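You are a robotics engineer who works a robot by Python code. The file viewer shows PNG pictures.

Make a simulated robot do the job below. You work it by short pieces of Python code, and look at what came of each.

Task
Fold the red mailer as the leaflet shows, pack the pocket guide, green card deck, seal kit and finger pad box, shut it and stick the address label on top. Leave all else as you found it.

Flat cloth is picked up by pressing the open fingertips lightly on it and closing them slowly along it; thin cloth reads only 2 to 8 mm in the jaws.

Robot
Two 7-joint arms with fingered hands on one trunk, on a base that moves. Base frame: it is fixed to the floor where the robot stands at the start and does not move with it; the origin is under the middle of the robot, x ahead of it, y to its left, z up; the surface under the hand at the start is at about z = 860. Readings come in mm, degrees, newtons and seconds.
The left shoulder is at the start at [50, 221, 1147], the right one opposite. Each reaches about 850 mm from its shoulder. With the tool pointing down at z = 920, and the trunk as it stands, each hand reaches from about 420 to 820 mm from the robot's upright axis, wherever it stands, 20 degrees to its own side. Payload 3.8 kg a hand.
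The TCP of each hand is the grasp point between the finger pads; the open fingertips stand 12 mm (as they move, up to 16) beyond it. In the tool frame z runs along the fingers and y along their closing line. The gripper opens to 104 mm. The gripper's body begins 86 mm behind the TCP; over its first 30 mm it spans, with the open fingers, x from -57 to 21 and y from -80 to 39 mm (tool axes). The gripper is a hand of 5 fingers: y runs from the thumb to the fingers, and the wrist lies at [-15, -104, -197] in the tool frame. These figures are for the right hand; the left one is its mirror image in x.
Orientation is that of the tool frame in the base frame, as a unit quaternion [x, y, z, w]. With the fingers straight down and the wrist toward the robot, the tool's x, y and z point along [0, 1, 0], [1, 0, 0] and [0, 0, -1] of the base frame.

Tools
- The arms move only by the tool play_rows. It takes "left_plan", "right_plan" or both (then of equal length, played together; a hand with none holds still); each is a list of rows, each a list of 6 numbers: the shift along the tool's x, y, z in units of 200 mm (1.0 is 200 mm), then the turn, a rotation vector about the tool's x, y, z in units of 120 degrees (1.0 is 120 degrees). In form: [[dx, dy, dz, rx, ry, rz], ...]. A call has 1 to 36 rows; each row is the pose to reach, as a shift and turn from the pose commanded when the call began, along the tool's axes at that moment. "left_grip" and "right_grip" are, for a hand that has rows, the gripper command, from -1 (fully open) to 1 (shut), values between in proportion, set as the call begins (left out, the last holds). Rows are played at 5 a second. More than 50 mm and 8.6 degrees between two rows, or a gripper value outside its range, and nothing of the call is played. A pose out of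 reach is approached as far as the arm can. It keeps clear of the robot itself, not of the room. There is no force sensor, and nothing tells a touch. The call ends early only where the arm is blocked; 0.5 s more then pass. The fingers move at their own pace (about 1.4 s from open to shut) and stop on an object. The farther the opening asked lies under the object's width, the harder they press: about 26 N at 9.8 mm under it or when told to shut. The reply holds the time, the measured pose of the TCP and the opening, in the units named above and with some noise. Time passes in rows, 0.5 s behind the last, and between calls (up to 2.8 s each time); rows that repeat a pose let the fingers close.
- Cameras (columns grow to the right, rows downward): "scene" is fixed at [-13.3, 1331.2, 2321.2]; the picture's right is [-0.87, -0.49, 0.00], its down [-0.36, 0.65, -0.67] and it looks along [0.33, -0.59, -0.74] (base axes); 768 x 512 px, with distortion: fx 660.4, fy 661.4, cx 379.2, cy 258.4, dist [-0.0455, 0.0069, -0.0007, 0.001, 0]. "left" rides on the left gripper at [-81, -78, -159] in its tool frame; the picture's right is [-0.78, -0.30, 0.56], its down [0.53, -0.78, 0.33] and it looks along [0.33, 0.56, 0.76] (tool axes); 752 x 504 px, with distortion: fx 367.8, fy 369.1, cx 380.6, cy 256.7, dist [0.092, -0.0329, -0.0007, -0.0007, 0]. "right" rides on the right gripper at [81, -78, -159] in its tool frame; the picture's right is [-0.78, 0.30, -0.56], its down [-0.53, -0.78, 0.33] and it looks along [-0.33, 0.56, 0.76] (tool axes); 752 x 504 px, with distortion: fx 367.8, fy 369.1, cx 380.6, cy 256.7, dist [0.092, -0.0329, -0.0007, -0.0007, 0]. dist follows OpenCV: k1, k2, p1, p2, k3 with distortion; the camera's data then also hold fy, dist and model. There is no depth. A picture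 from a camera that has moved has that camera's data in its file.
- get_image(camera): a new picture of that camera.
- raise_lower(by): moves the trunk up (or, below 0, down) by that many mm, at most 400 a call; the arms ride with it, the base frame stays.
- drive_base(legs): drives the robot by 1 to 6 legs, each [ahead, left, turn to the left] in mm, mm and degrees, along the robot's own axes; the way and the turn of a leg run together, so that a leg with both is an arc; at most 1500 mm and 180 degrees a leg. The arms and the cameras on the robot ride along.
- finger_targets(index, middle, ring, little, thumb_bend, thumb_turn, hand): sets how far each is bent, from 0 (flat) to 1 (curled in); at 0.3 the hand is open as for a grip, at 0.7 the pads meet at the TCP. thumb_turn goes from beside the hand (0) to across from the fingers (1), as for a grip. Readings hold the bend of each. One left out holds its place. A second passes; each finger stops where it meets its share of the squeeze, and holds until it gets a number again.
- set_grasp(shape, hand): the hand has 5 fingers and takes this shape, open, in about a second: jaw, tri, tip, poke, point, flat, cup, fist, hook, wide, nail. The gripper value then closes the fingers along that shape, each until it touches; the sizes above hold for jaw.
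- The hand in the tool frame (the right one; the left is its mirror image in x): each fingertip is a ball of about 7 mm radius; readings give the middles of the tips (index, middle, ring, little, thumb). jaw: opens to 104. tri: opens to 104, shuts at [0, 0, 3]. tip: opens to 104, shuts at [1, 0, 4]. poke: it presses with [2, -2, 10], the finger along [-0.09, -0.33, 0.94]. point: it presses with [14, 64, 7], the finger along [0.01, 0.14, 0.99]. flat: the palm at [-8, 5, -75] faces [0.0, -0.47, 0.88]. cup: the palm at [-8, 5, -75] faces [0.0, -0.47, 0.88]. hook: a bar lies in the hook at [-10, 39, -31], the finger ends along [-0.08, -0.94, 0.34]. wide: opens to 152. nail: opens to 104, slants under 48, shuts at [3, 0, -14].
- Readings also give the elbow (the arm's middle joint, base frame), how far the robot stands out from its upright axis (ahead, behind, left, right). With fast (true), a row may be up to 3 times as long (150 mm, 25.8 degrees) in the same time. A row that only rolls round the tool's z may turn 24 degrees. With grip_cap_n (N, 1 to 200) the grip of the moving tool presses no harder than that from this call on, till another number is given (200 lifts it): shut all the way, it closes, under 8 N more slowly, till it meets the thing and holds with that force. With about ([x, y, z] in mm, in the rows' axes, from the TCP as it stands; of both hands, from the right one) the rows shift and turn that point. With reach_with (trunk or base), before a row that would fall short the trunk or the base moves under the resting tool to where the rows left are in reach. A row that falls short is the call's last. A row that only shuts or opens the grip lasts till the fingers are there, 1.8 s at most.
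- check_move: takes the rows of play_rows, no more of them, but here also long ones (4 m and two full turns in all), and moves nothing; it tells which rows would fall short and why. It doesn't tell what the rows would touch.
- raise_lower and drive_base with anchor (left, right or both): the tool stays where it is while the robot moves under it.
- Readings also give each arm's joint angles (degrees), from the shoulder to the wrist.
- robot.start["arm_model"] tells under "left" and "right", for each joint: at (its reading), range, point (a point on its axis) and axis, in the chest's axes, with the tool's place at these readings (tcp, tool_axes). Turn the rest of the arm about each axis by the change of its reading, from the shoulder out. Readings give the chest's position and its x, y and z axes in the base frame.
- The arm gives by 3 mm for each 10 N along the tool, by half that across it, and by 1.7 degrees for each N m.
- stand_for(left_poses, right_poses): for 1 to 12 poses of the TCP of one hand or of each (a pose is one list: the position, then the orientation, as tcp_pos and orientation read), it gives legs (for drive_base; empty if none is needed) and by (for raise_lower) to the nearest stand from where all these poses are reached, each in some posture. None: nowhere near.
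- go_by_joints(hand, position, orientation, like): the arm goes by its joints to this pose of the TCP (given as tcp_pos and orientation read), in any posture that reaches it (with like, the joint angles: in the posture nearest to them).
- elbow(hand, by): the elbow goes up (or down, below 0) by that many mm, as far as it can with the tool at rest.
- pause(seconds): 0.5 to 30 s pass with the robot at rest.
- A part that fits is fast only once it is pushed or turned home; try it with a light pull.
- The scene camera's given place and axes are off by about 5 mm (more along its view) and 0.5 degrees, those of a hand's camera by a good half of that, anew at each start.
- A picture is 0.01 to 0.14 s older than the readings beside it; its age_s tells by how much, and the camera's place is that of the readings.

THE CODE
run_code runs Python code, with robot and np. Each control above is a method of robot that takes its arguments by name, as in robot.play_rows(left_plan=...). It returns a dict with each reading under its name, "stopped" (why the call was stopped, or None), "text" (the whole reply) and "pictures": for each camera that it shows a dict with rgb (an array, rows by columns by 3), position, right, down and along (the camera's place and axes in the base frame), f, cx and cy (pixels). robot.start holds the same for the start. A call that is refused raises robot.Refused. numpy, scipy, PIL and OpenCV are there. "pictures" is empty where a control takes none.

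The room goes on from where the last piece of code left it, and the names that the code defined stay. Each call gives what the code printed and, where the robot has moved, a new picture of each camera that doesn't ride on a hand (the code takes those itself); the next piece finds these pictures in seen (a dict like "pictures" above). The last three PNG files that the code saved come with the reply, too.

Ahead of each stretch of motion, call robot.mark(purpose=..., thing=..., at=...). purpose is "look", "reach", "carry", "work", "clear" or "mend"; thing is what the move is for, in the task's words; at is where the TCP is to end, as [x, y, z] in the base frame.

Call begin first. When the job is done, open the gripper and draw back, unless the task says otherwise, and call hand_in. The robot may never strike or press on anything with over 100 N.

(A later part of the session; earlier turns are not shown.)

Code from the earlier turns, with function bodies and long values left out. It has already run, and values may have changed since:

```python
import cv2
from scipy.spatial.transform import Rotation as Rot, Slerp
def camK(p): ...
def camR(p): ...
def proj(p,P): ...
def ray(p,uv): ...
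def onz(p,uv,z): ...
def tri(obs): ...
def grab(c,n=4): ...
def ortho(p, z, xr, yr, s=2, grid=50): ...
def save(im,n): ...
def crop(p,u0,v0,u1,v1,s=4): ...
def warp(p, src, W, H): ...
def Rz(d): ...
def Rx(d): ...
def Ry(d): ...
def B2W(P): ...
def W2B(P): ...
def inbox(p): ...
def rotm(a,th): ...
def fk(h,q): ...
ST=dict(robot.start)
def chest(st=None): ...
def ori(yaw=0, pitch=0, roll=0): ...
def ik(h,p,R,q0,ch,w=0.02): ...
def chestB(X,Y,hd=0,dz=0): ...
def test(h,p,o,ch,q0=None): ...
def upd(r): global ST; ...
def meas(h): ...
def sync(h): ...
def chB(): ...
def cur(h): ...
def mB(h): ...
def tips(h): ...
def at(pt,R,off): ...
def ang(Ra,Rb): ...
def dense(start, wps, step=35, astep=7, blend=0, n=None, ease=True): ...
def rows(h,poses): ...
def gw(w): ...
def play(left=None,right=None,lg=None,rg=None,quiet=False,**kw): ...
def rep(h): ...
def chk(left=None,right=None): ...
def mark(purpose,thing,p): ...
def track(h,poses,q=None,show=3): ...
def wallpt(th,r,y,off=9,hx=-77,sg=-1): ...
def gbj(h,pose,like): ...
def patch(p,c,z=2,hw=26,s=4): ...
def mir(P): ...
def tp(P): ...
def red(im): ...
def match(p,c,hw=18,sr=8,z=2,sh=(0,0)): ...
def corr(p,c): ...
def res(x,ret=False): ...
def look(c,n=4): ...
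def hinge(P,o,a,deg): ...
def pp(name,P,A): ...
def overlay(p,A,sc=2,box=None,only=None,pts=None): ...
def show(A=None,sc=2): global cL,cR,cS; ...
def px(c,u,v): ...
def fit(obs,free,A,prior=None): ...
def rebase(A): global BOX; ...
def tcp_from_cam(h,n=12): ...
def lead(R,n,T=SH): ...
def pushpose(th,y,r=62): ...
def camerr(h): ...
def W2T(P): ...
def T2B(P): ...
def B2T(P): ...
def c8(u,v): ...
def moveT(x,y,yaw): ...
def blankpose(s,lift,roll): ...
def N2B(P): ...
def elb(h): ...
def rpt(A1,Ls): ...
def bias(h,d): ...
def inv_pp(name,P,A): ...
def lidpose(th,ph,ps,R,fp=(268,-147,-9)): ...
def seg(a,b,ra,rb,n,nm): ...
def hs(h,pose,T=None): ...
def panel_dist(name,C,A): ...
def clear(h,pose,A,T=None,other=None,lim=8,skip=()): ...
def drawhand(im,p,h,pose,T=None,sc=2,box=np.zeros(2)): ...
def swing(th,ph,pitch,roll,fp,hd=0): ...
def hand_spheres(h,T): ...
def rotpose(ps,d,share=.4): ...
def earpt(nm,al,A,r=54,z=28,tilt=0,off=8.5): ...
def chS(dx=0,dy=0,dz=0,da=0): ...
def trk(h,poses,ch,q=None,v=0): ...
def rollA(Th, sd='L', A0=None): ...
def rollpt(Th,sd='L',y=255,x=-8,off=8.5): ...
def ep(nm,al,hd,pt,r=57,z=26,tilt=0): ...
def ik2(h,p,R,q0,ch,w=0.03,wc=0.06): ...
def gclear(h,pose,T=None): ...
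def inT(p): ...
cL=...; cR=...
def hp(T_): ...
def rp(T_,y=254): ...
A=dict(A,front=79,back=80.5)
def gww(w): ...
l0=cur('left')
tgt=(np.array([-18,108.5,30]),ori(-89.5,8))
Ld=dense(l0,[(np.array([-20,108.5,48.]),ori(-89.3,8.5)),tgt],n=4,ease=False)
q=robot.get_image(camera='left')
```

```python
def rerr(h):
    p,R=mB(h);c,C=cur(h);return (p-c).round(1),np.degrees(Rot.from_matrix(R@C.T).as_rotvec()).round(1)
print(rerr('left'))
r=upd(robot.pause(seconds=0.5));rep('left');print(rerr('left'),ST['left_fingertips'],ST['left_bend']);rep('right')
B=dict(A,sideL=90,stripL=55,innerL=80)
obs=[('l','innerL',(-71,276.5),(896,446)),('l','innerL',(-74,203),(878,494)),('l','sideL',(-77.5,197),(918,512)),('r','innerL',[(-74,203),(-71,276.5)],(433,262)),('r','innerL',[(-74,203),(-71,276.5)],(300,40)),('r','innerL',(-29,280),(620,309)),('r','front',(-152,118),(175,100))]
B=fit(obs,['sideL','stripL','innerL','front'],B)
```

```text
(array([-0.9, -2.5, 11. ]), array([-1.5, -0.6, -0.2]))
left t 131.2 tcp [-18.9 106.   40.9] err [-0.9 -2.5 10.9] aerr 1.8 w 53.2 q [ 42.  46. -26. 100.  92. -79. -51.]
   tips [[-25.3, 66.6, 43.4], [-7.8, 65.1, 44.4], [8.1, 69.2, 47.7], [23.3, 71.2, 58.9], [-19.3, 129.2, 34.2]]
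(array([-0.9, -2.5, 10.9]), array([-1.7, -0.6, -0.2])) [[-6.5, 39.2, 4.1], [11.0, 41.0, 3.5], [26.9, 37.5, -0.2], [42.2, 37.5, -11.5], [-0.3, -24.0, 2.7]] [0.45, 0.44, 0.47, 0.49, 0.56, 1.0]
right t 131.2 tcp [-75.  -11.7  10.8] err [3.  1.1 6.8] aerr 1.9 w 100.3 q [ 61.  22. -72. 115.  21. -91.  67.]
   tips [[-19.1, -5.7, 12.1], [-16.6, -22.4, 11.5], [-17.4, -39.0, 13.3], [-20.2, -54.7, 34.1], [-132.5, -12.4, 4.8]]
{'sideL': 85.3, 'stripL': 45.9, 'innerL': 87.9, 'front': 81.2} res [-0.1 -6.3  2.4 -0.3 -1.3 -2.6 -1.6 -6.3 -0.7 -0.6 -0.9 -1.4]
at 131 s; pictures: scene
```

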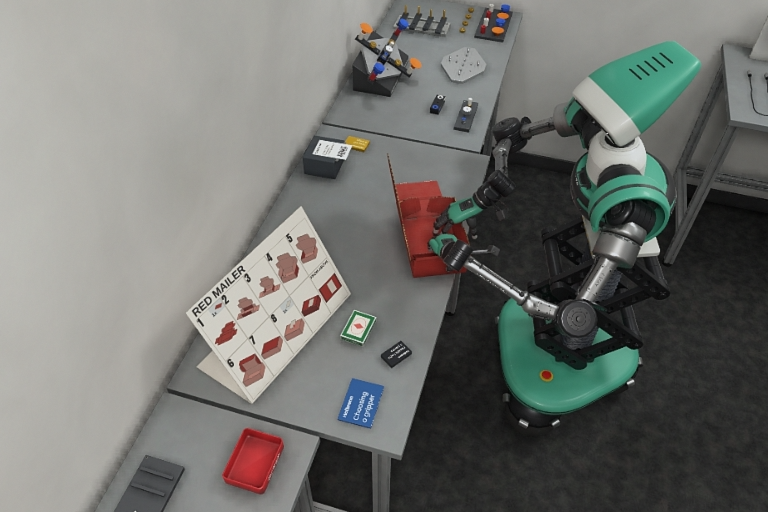

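```python
def planeX(p,X,yr,zr,s=12,grid=10):
    ys=yr[1]-np.arange(int((yr[1]-yr[0])*s))/s; zs=zr[1]-np.arange(int((zr[1]-zr[0])*s))/s
    Y,Z=np.meshgrid(ys,zs);uv=proj(p,np.stack([np.full_like(Y,X),Y,Z],-1)).astype(np.float32)
    im=np.ascontiguousarray(cv2.remap(p['rgb'],uv[...,0],uv[...,1],cv2.INTER_CUBIC));ov=im.copy()
    for y in range(int(np.ceil(yr[0]/grid))*grid,int(yr[1]),grid):
        u=int((yr[1]-y)*s);cv2.line(ov,(u,0),(u,im.shape[0]),(0,255,255),1);cv2.putText(im,str(y),(u+2,12),0,.45,(255,255,0),1);cv2.putText(ov,str(y),(u+2,12),0,.45,(255,255,0),1)
    for z in range(int(np.ceil(zr[0]/grid))*grid,int(zr[1]),grid):
        v=int((zr[1]-z)*s);cv2.line(ov,(0,v),(im.shape[1],v),(0,255,255),1);cv2.putText(im,str(z),(2,v-2),0,.45,(255,255,0),1);cv2.putText(ov,str(z),(2,v-2),0,.45,(255,255,0),1)
    return cv2.addWeighted(ov,.3,im,.7,0)
cR=look('right',6);cL=look('left',6)
g=lambda im:(255*(im/255.)**.7).astype(np.uint8)
save(g(planeX(inbox(cR),-74,(50,140),(-5,95),11)),'c');save(g(crop(cR,70,0,190,70,12)),'c2')
print(inbox(cR)['position'],inbox(cL)['position'])
```

```text
[-164.2    68.5   159.49] [-103.28  212.84  185.62]
at 131 s; pictures: c.png, c2.png
```

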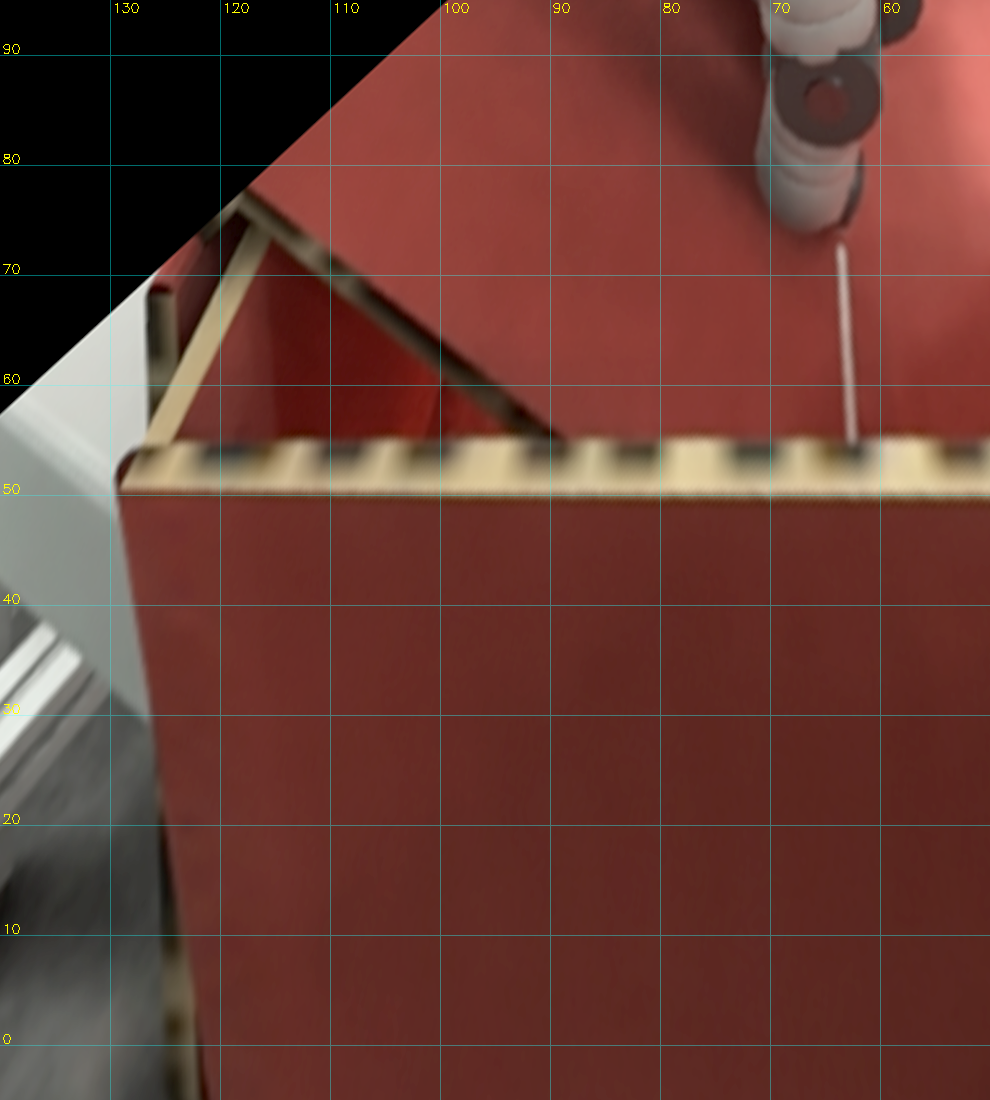

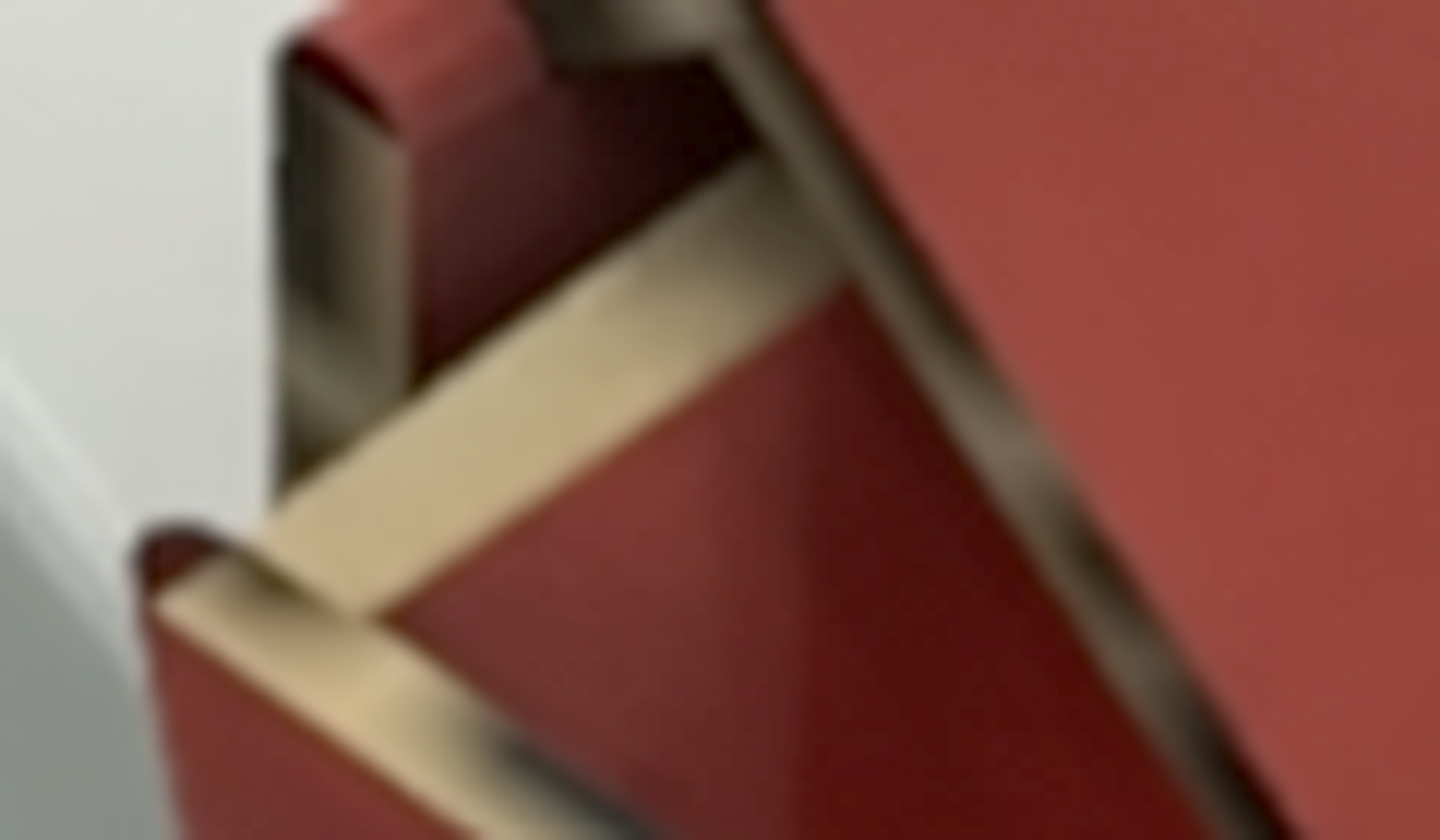

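```python
A=dict(A,front=82,back=80.7,sideL=89,stripL=46,innerL=84,earFL=93,earBL=93)
B=fit([('l','earBR',(147,-166),(522,262)),('l','earBR',(134,-190),(577,231)),('l','dustR',(273,-176.5),(192,115))],['earBR','back'],A)
rpt(B,[('earBR',(150,-118)),('earBR',(148,-150)),('earBR',(147,-166)),('earBR',(134,-190)),('front',(-152,-100)),('earFR',(-147,-166))])
TWR=np.array([[6,83,-14],[-11,85,-14],[-28,83,-17],[-45,77,-37],[0,-84,-15.]])
Rq=ori(-8,7)
SQ=at([55,-126.5,87],Rq,TWR[1]);print(SQ[0],(SQ[0]+TWR@Rq.T).round(),clear('right',SQ,B,TWR,other=hs('left',cur('left'))))
r0=cur('right');up=(SQ[0]+[0,0,42],Rq)
Rp=dense(r0,[(r0[0]+[-2,0,50],ori(0,3)),(r0[0]+[8,-20,100],ori(-2,5)),up],step=32,astep=7,blend=.6)
for a in Rp: print(a[0].round(),clear('right',a,B,other=hs('left',cur('left'))))
Q,E=trk('right',Rp+[SQ],chB(),v=3);chk(right=Rp+[SQ])
```

```text
{'earBR': 78.0, 'back': 80.3} res [ 0.6 -0.7 -1.2  0.9 -0.7 -0.5]
earBR (150, -118) [  89.6 -117.7   72.2]
earBR (148, -150) [  58.4 -124.4   75.5]
earBR (147, -166) [  42.8 -127.7   77.1]
earBR (134, -190) [  17.5 -132.7   68.2]
front (-152, -100) [ -87.6 -100.    74.5]
earFR (-147, -166) [ -39.9 -123.    76.2]
[ -25.32 -104.1    62.75] [[  55. -109.   87.]
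 [  55. -126.   87.]
 [  50. -143.   90.]
 [  40. -159.  109.]
 [-110.  -92.   67.]] {'thumbM>front-': 2, 'thumbT>front-': 5, 'middleT>earBR+': 3}
[-79. -13.  20.] {}
[-79. -14.  51.] {}
[-75. -23.  80.] {}
[-66. -39. 101.] {}
[-50. -64. 104.] {}
[-34. -91. 105.] {}
[ -25. -104.  105.] {}
0 [-79. -13.  20.] e0.0 [ 62.  22. -70. 115.  24. -92.  66.] el [-310. -325.  130.]
3 [-66. -39. 101.] e0.0 [  68.   23.  -63.  119.   30. -100.   64.] el [-295. -333.  161.]
6 [ -25. -104.  105.] e0.0 [ 68.  30. -59. 115.  30. -95.  62.] el [-312. -364.  168.]
every row is in reach
right fingertips at the last pose, as now bent (base frame): [[607.0, 15.0, 926.0], [617.0, 2.0, 925.0], [625.0, -13.0, 928.0], [628.0, -28.0, 948.0], [511.0, -46.0, 913.0]]
at 131 s; pictures: scene
```

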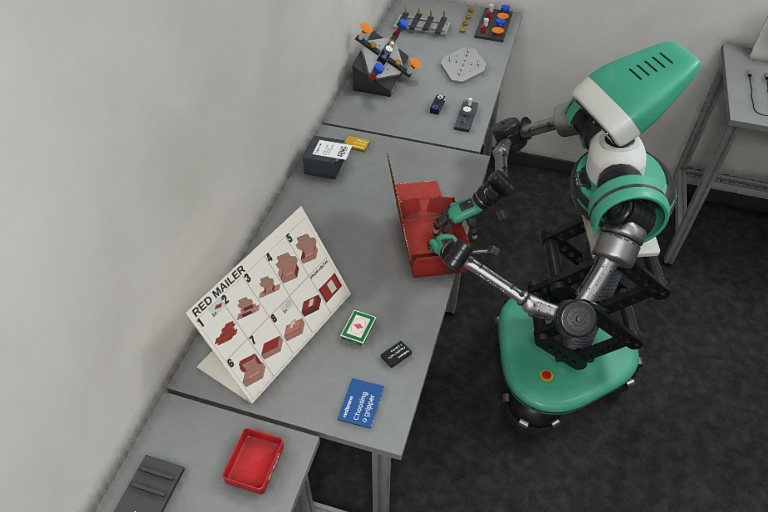

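```python
l1=(np.array([-18,108.5,38.5]),ori(-89.5,8))
mark('mend','front and back walls of the mailer',SQ[0])
r=play([l1],[r0]+Rp)
r=upd(robot.set_grasp(shape='wide',hand='right'));rep('right');print(ST['right_fingertips'])
A=B;show(A);print(camerr('right'))
```

```text
left t 133.4 tcp [-18.9 107.1  42.2] err [-0.9 -1.4  3.7] aerr 0.5 w 51.3 q [ 43.  46. -27. 100.  92. -80. -50.]
   tips [[-24.7, 67.8, 44.6], [-8.0, 68.4, 44.3], [8.7, 71.0, 48.1], [23.5, 72.1, 59.2], [-19.5, 131.7, 35.4]]
right t 133.4 tcp [ -22.6 -102.2  104.3] err [ 2.7  1.9 -0.4] aerr 0.3 w 96.3 q [ 68.  29. -59. 115.  29. -96.  61.]
   tips [[33.4, -104.4, 108.9], [32.7, -120.2, 107.4], [30.1, -137.6, 110.1], [23.9, -152.6, 130.7], [-79.2, -94.5, 95.0]]
right t 134.3 tcp [ -22.6 -101.9  104.3] err [ 2.7  2.2 -0.4] aerr 0.3 w 149.7 q [ 68.  29. -59. 115.  29. -96.  61.]
   tips [[57.2, -107.2, 127.4], [55.0, -123.6, 126.2], [52.0, -140.7, 130.0], [39.5, -155.4, 145.9], [-105.7, -87.3, 107.7]]
[[5.8, 82.0, -13.0], [-10.7, 82.0, -11.7], [-28.1, 81.9, -15.5], [-44.5, 73.6, -32.5], [2.9, -83.2, -13.9]]
[1.8 2.  0.8]
at 134 s; pictures: scene, l.png, r.png, s.png
```

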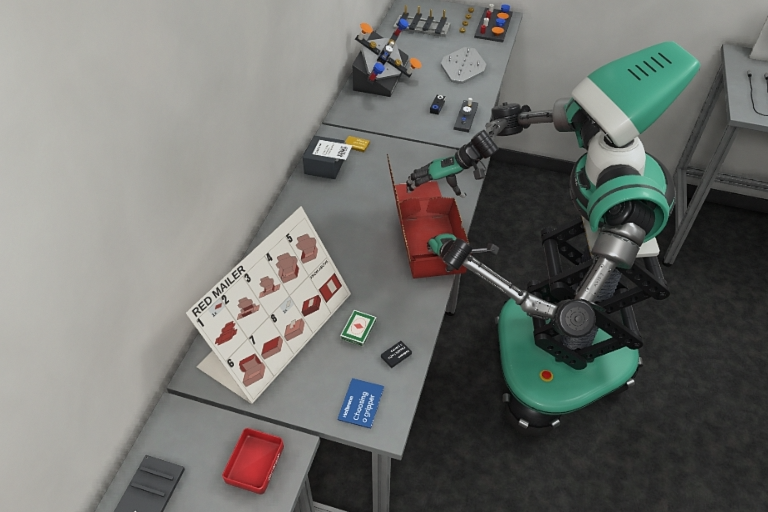

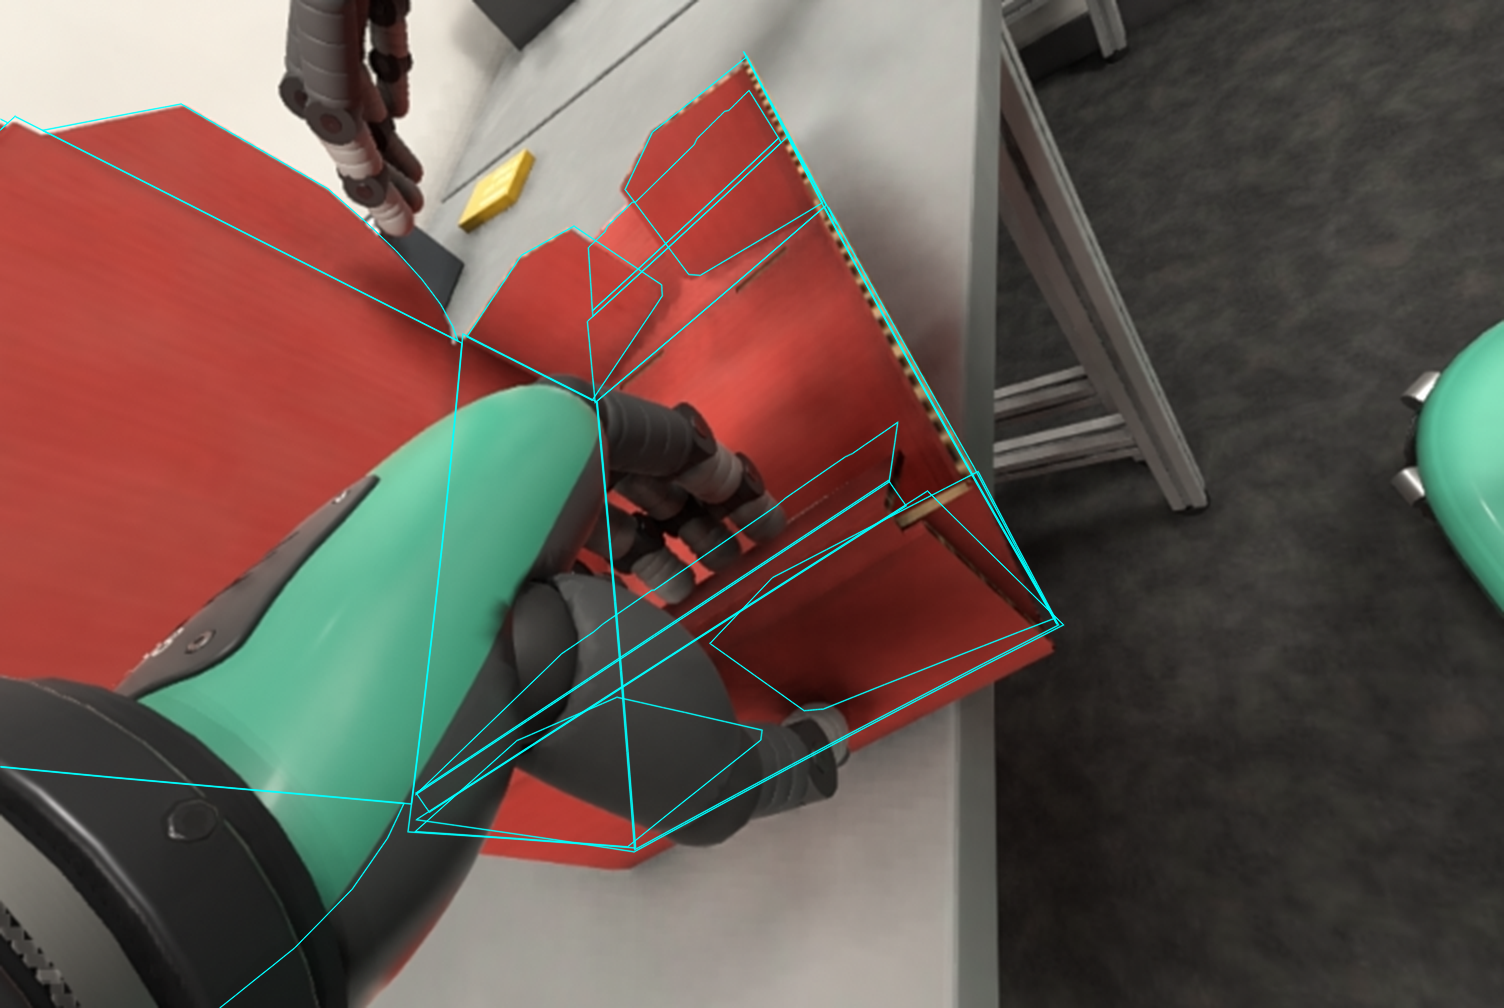

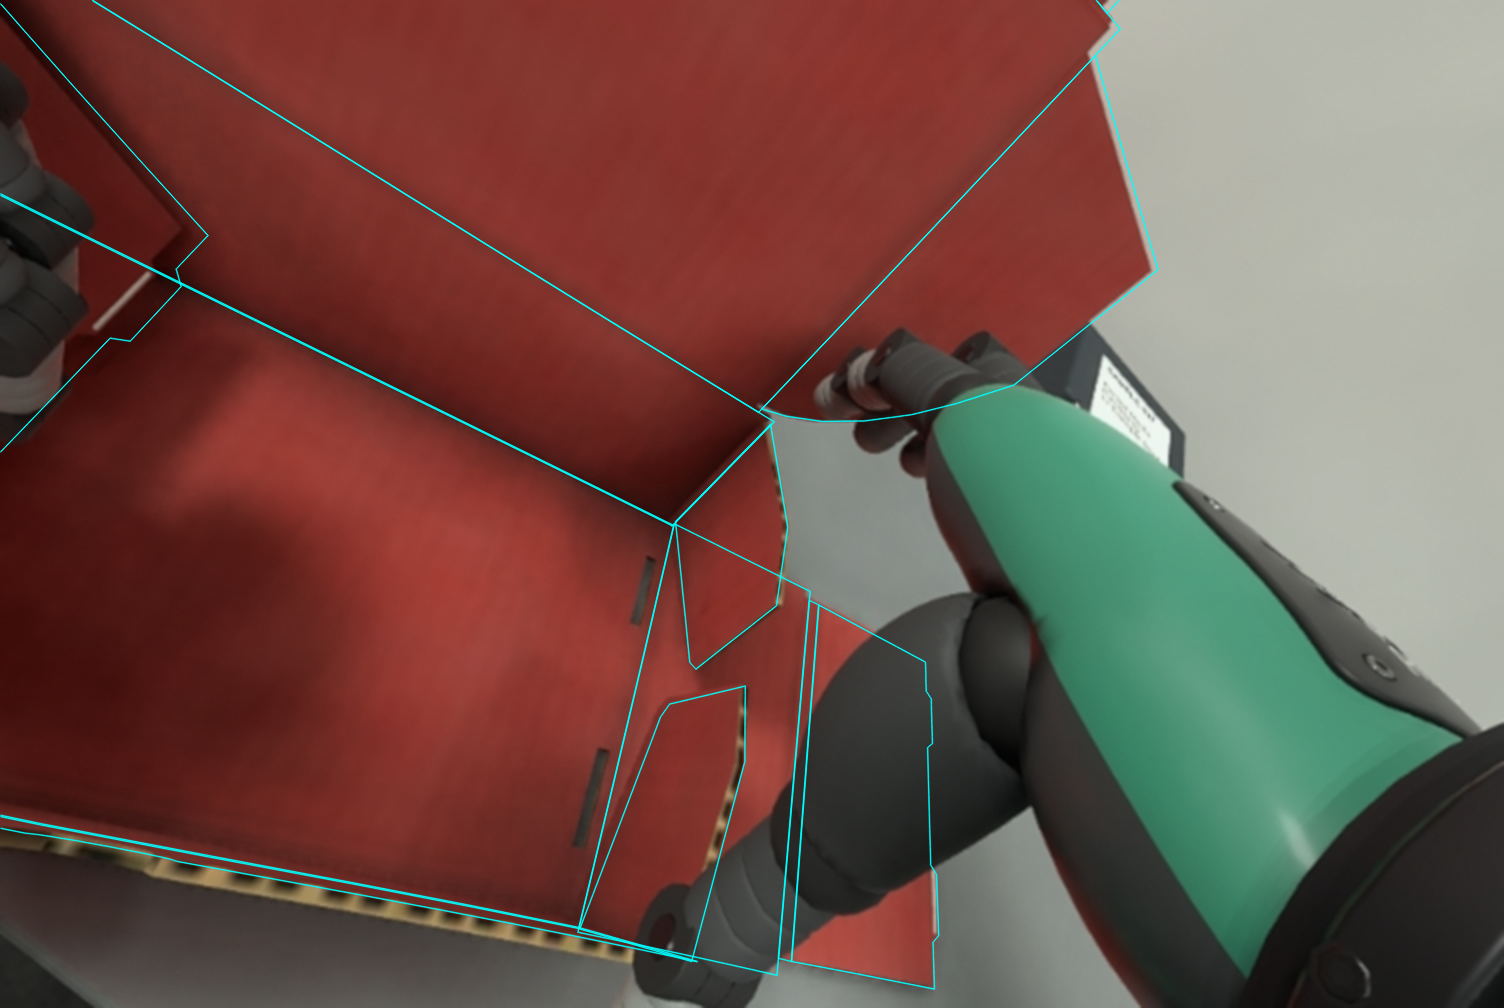

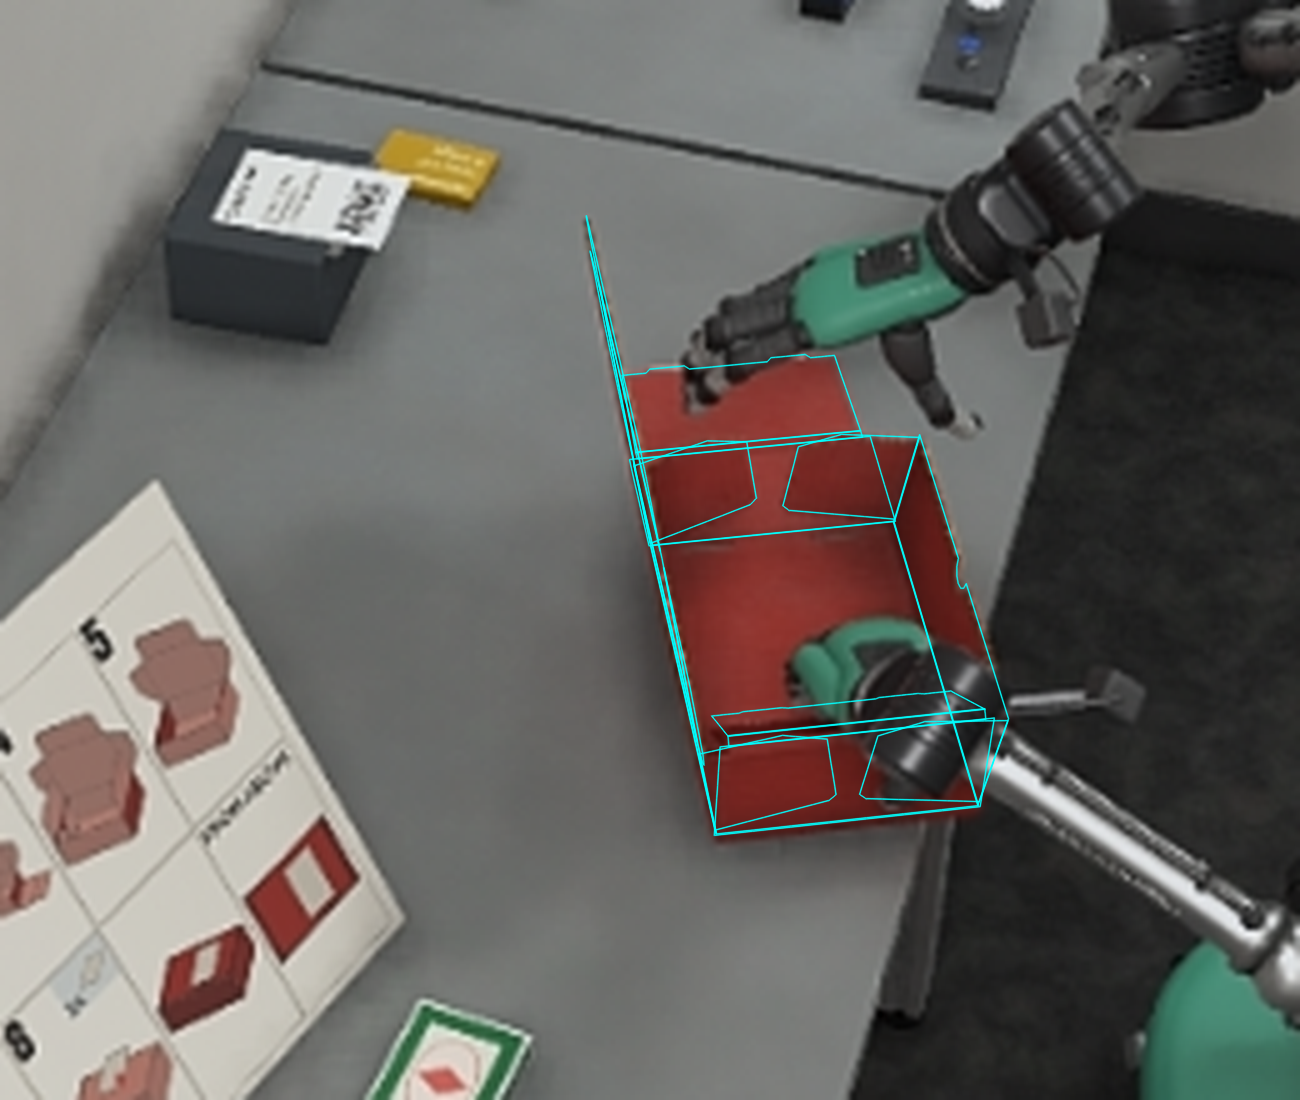

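```python
bias('right',[2.3,2,0])
SQ=at([54,-124.8,85.5],Rq,[-11,84,-13])
r=play(right=dense(cur('right'),[SQ],step=16));show(A)
save(crop(cL,200,40,420,200,6),'c')
```

```text
right t 135.6 tcp [ -26.8 -102.2   62.7] err [-1.3  0.3  0.3] aerr 0.3 w 151.5 q [ 64.  31. -62. 116.  25. -91.  63.]
   tips [[54.0, -107.1, 87.0], [51.2, -124.5, 85.4], [48.8, -140.7, 90.1], [39.0, -158.3, 110.6], [-110.9, -90.1, 67.3]]
at 136 s; pictures: scene, r.png, s.png, c.png
```

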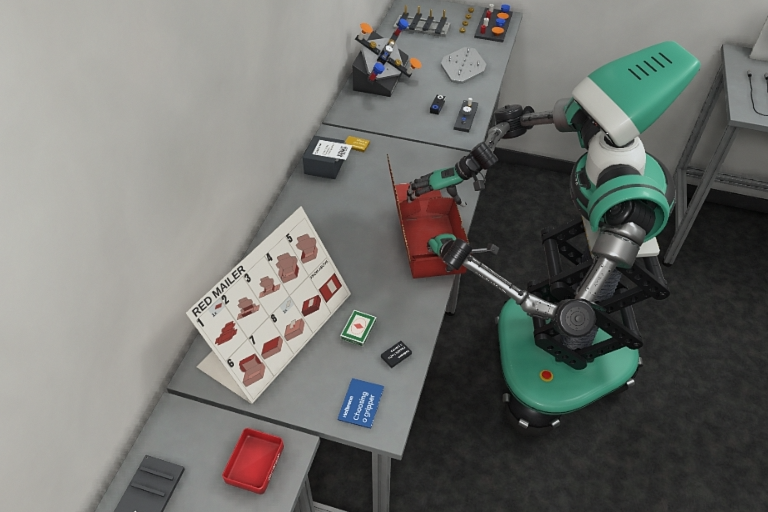

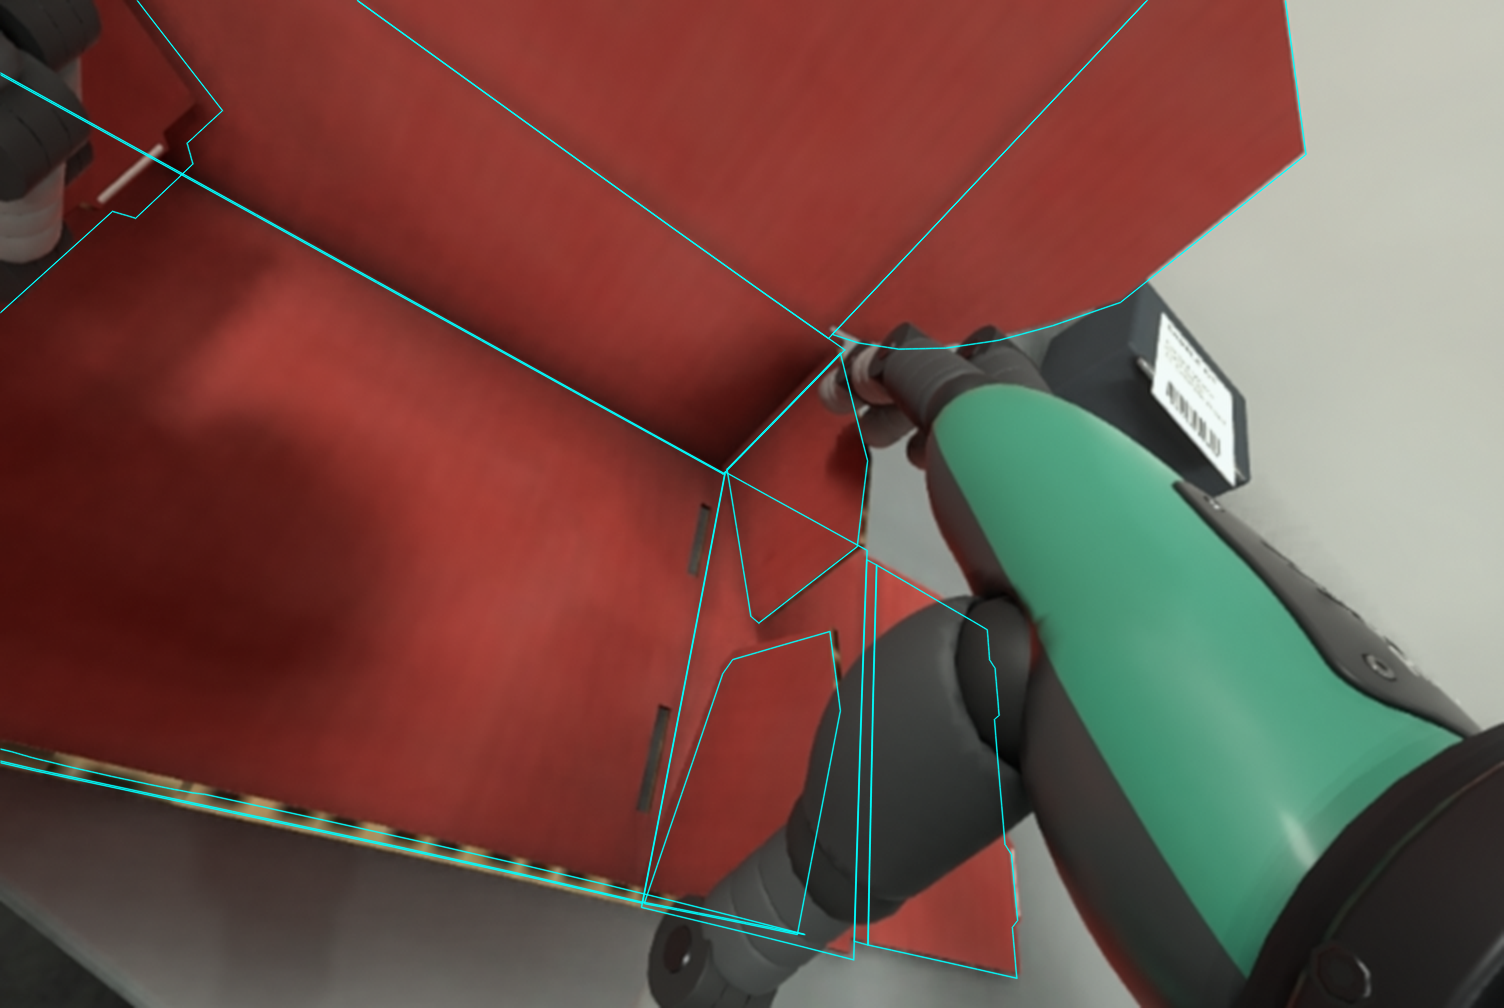

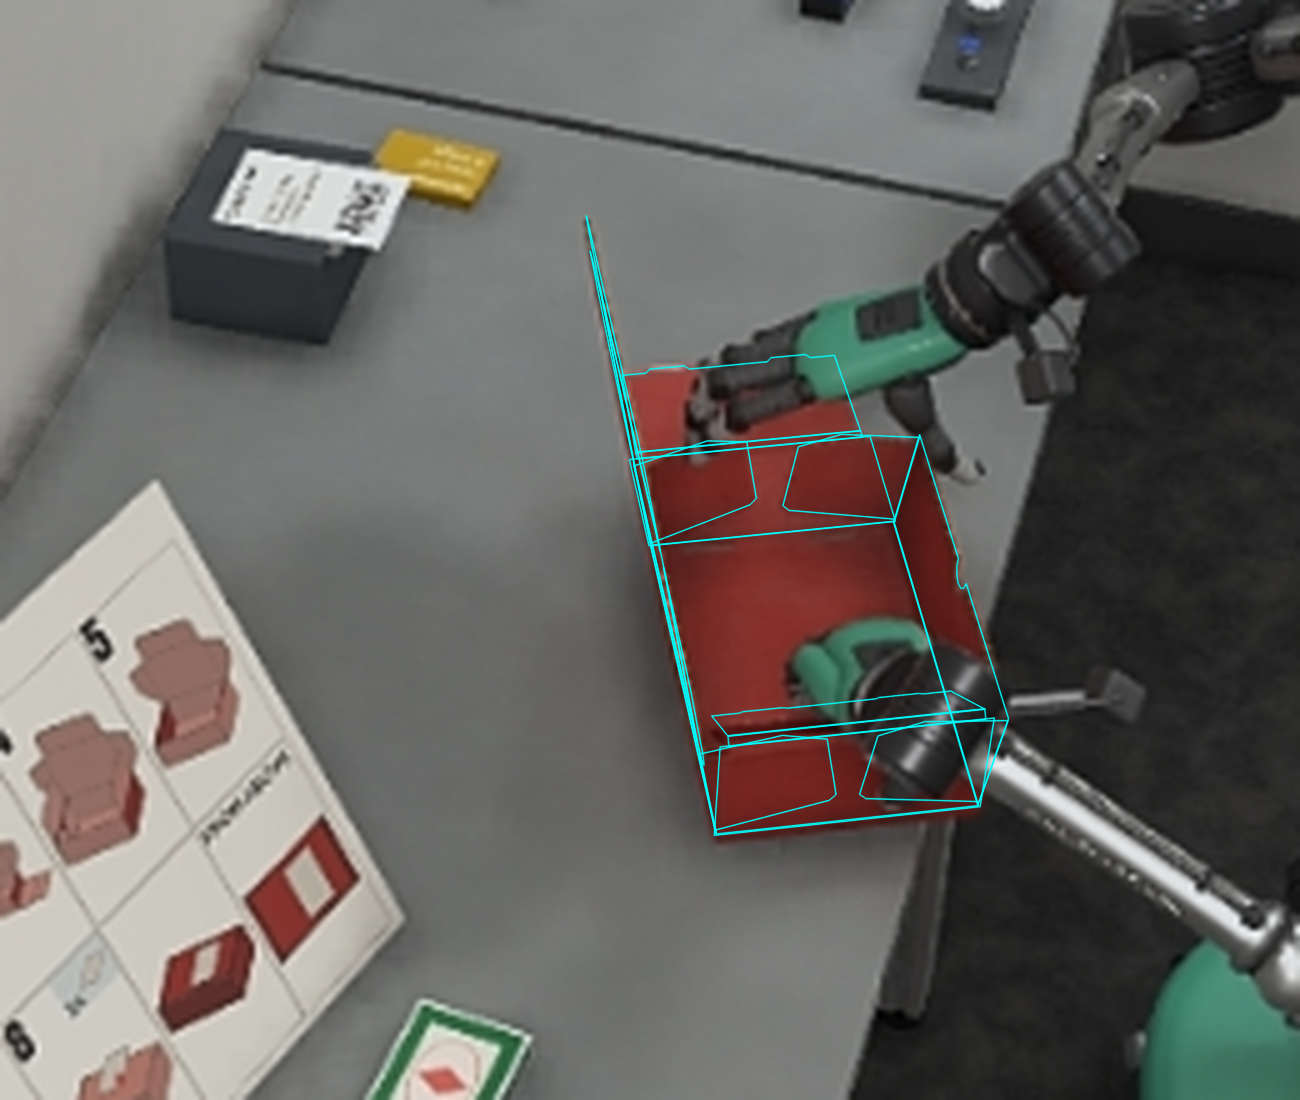

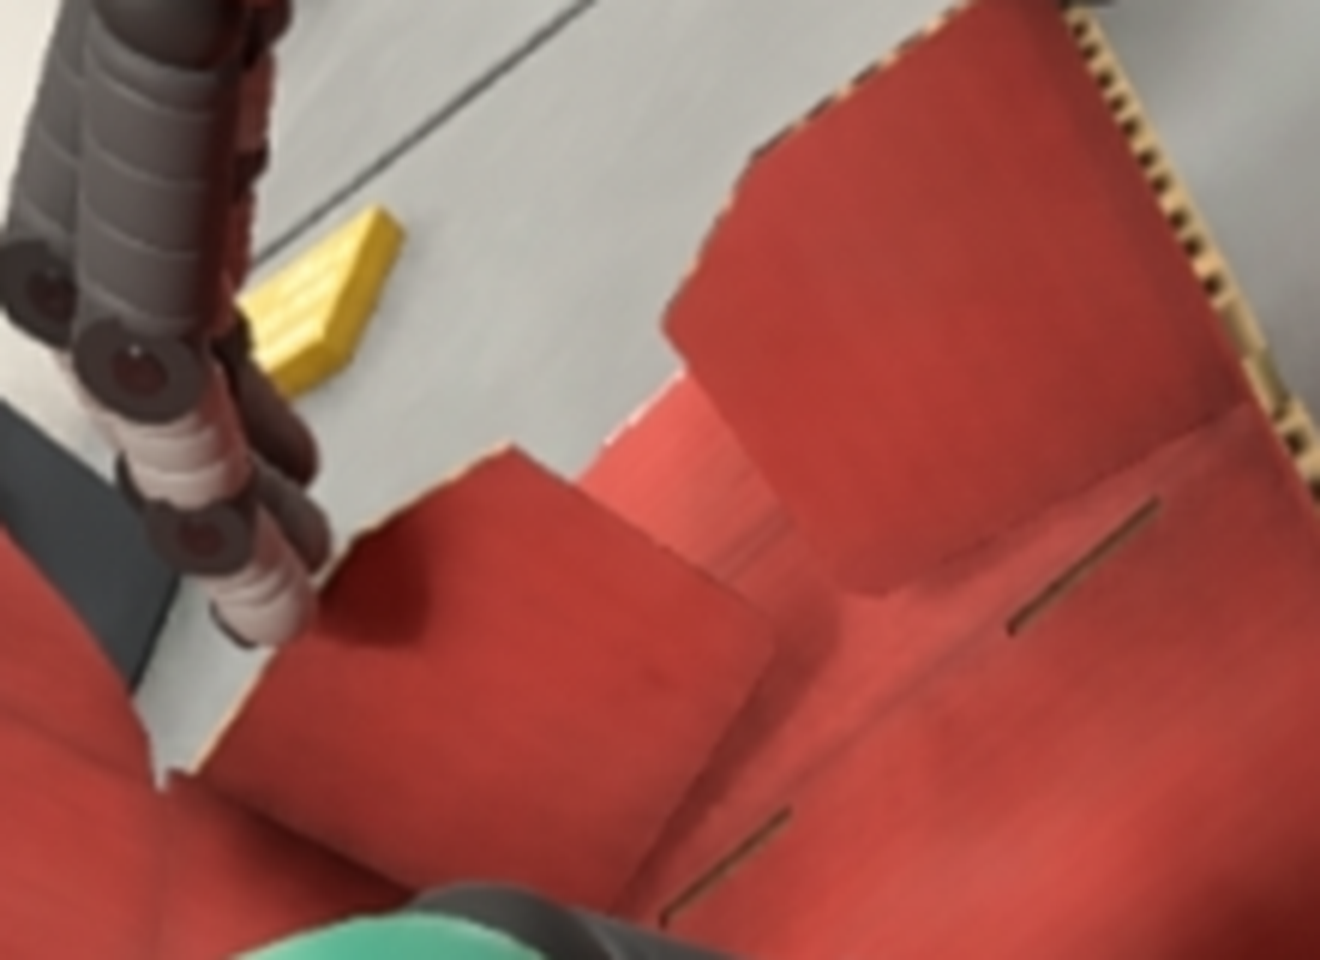

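```python
S2=(SQ[0]+[2,0,1.5],Rq)
mark('work','front and back walls of the mailer',S2[0])
r=play(right=[S2,S2,S2],rg=gww(116));rep('left');print(ST['right_fingertips'],rerr('right'));show(dict(A,front=89,back=89,stripL=80))
```

```text
right t 136.7 tcp [ -23.2 -102.8   68. ] err [ 0.2 -0.3  4.1] aerr 1.2 w 136.4 q [ 64.  31. -62. 116.  25. -91.  63.]
   tips [[41.3, -106.3, 78.5], [49.2, -124.0, 84.1], [36.9, -139.6, 80.3], [29.1, -154.0, 100.1], [-107.4, -90.8, 71.0]]
left t 136.7 tcp [-18.8 107.5  41.8] err [-0.8 -1.   3.3] aerr 0.5 w 51.2 q [ 42.  46. -27. 100.  92. -80. -50.]
   tips [[-24.6, 68.2, 44.2], [-7.9, 68.8, 43.8], [9.8, 71.3, 47.6], [23.7, 72.4, 58.7], [-19.3, 131.2, 34.7]]
[[5.4, 65.2, -1.2], [-11.0, 76.2, -5.3], [-28.2, 65.7, -2.9], [-43.6, 62.8, -23.3], [0.3, -83.7, -15.1]] (array([ 0.2, -0.3,  4.1]), array([-0.3, -1.1,  0.1]))
at 137 s; pictures: scene, l.png, r.png, s.png
```

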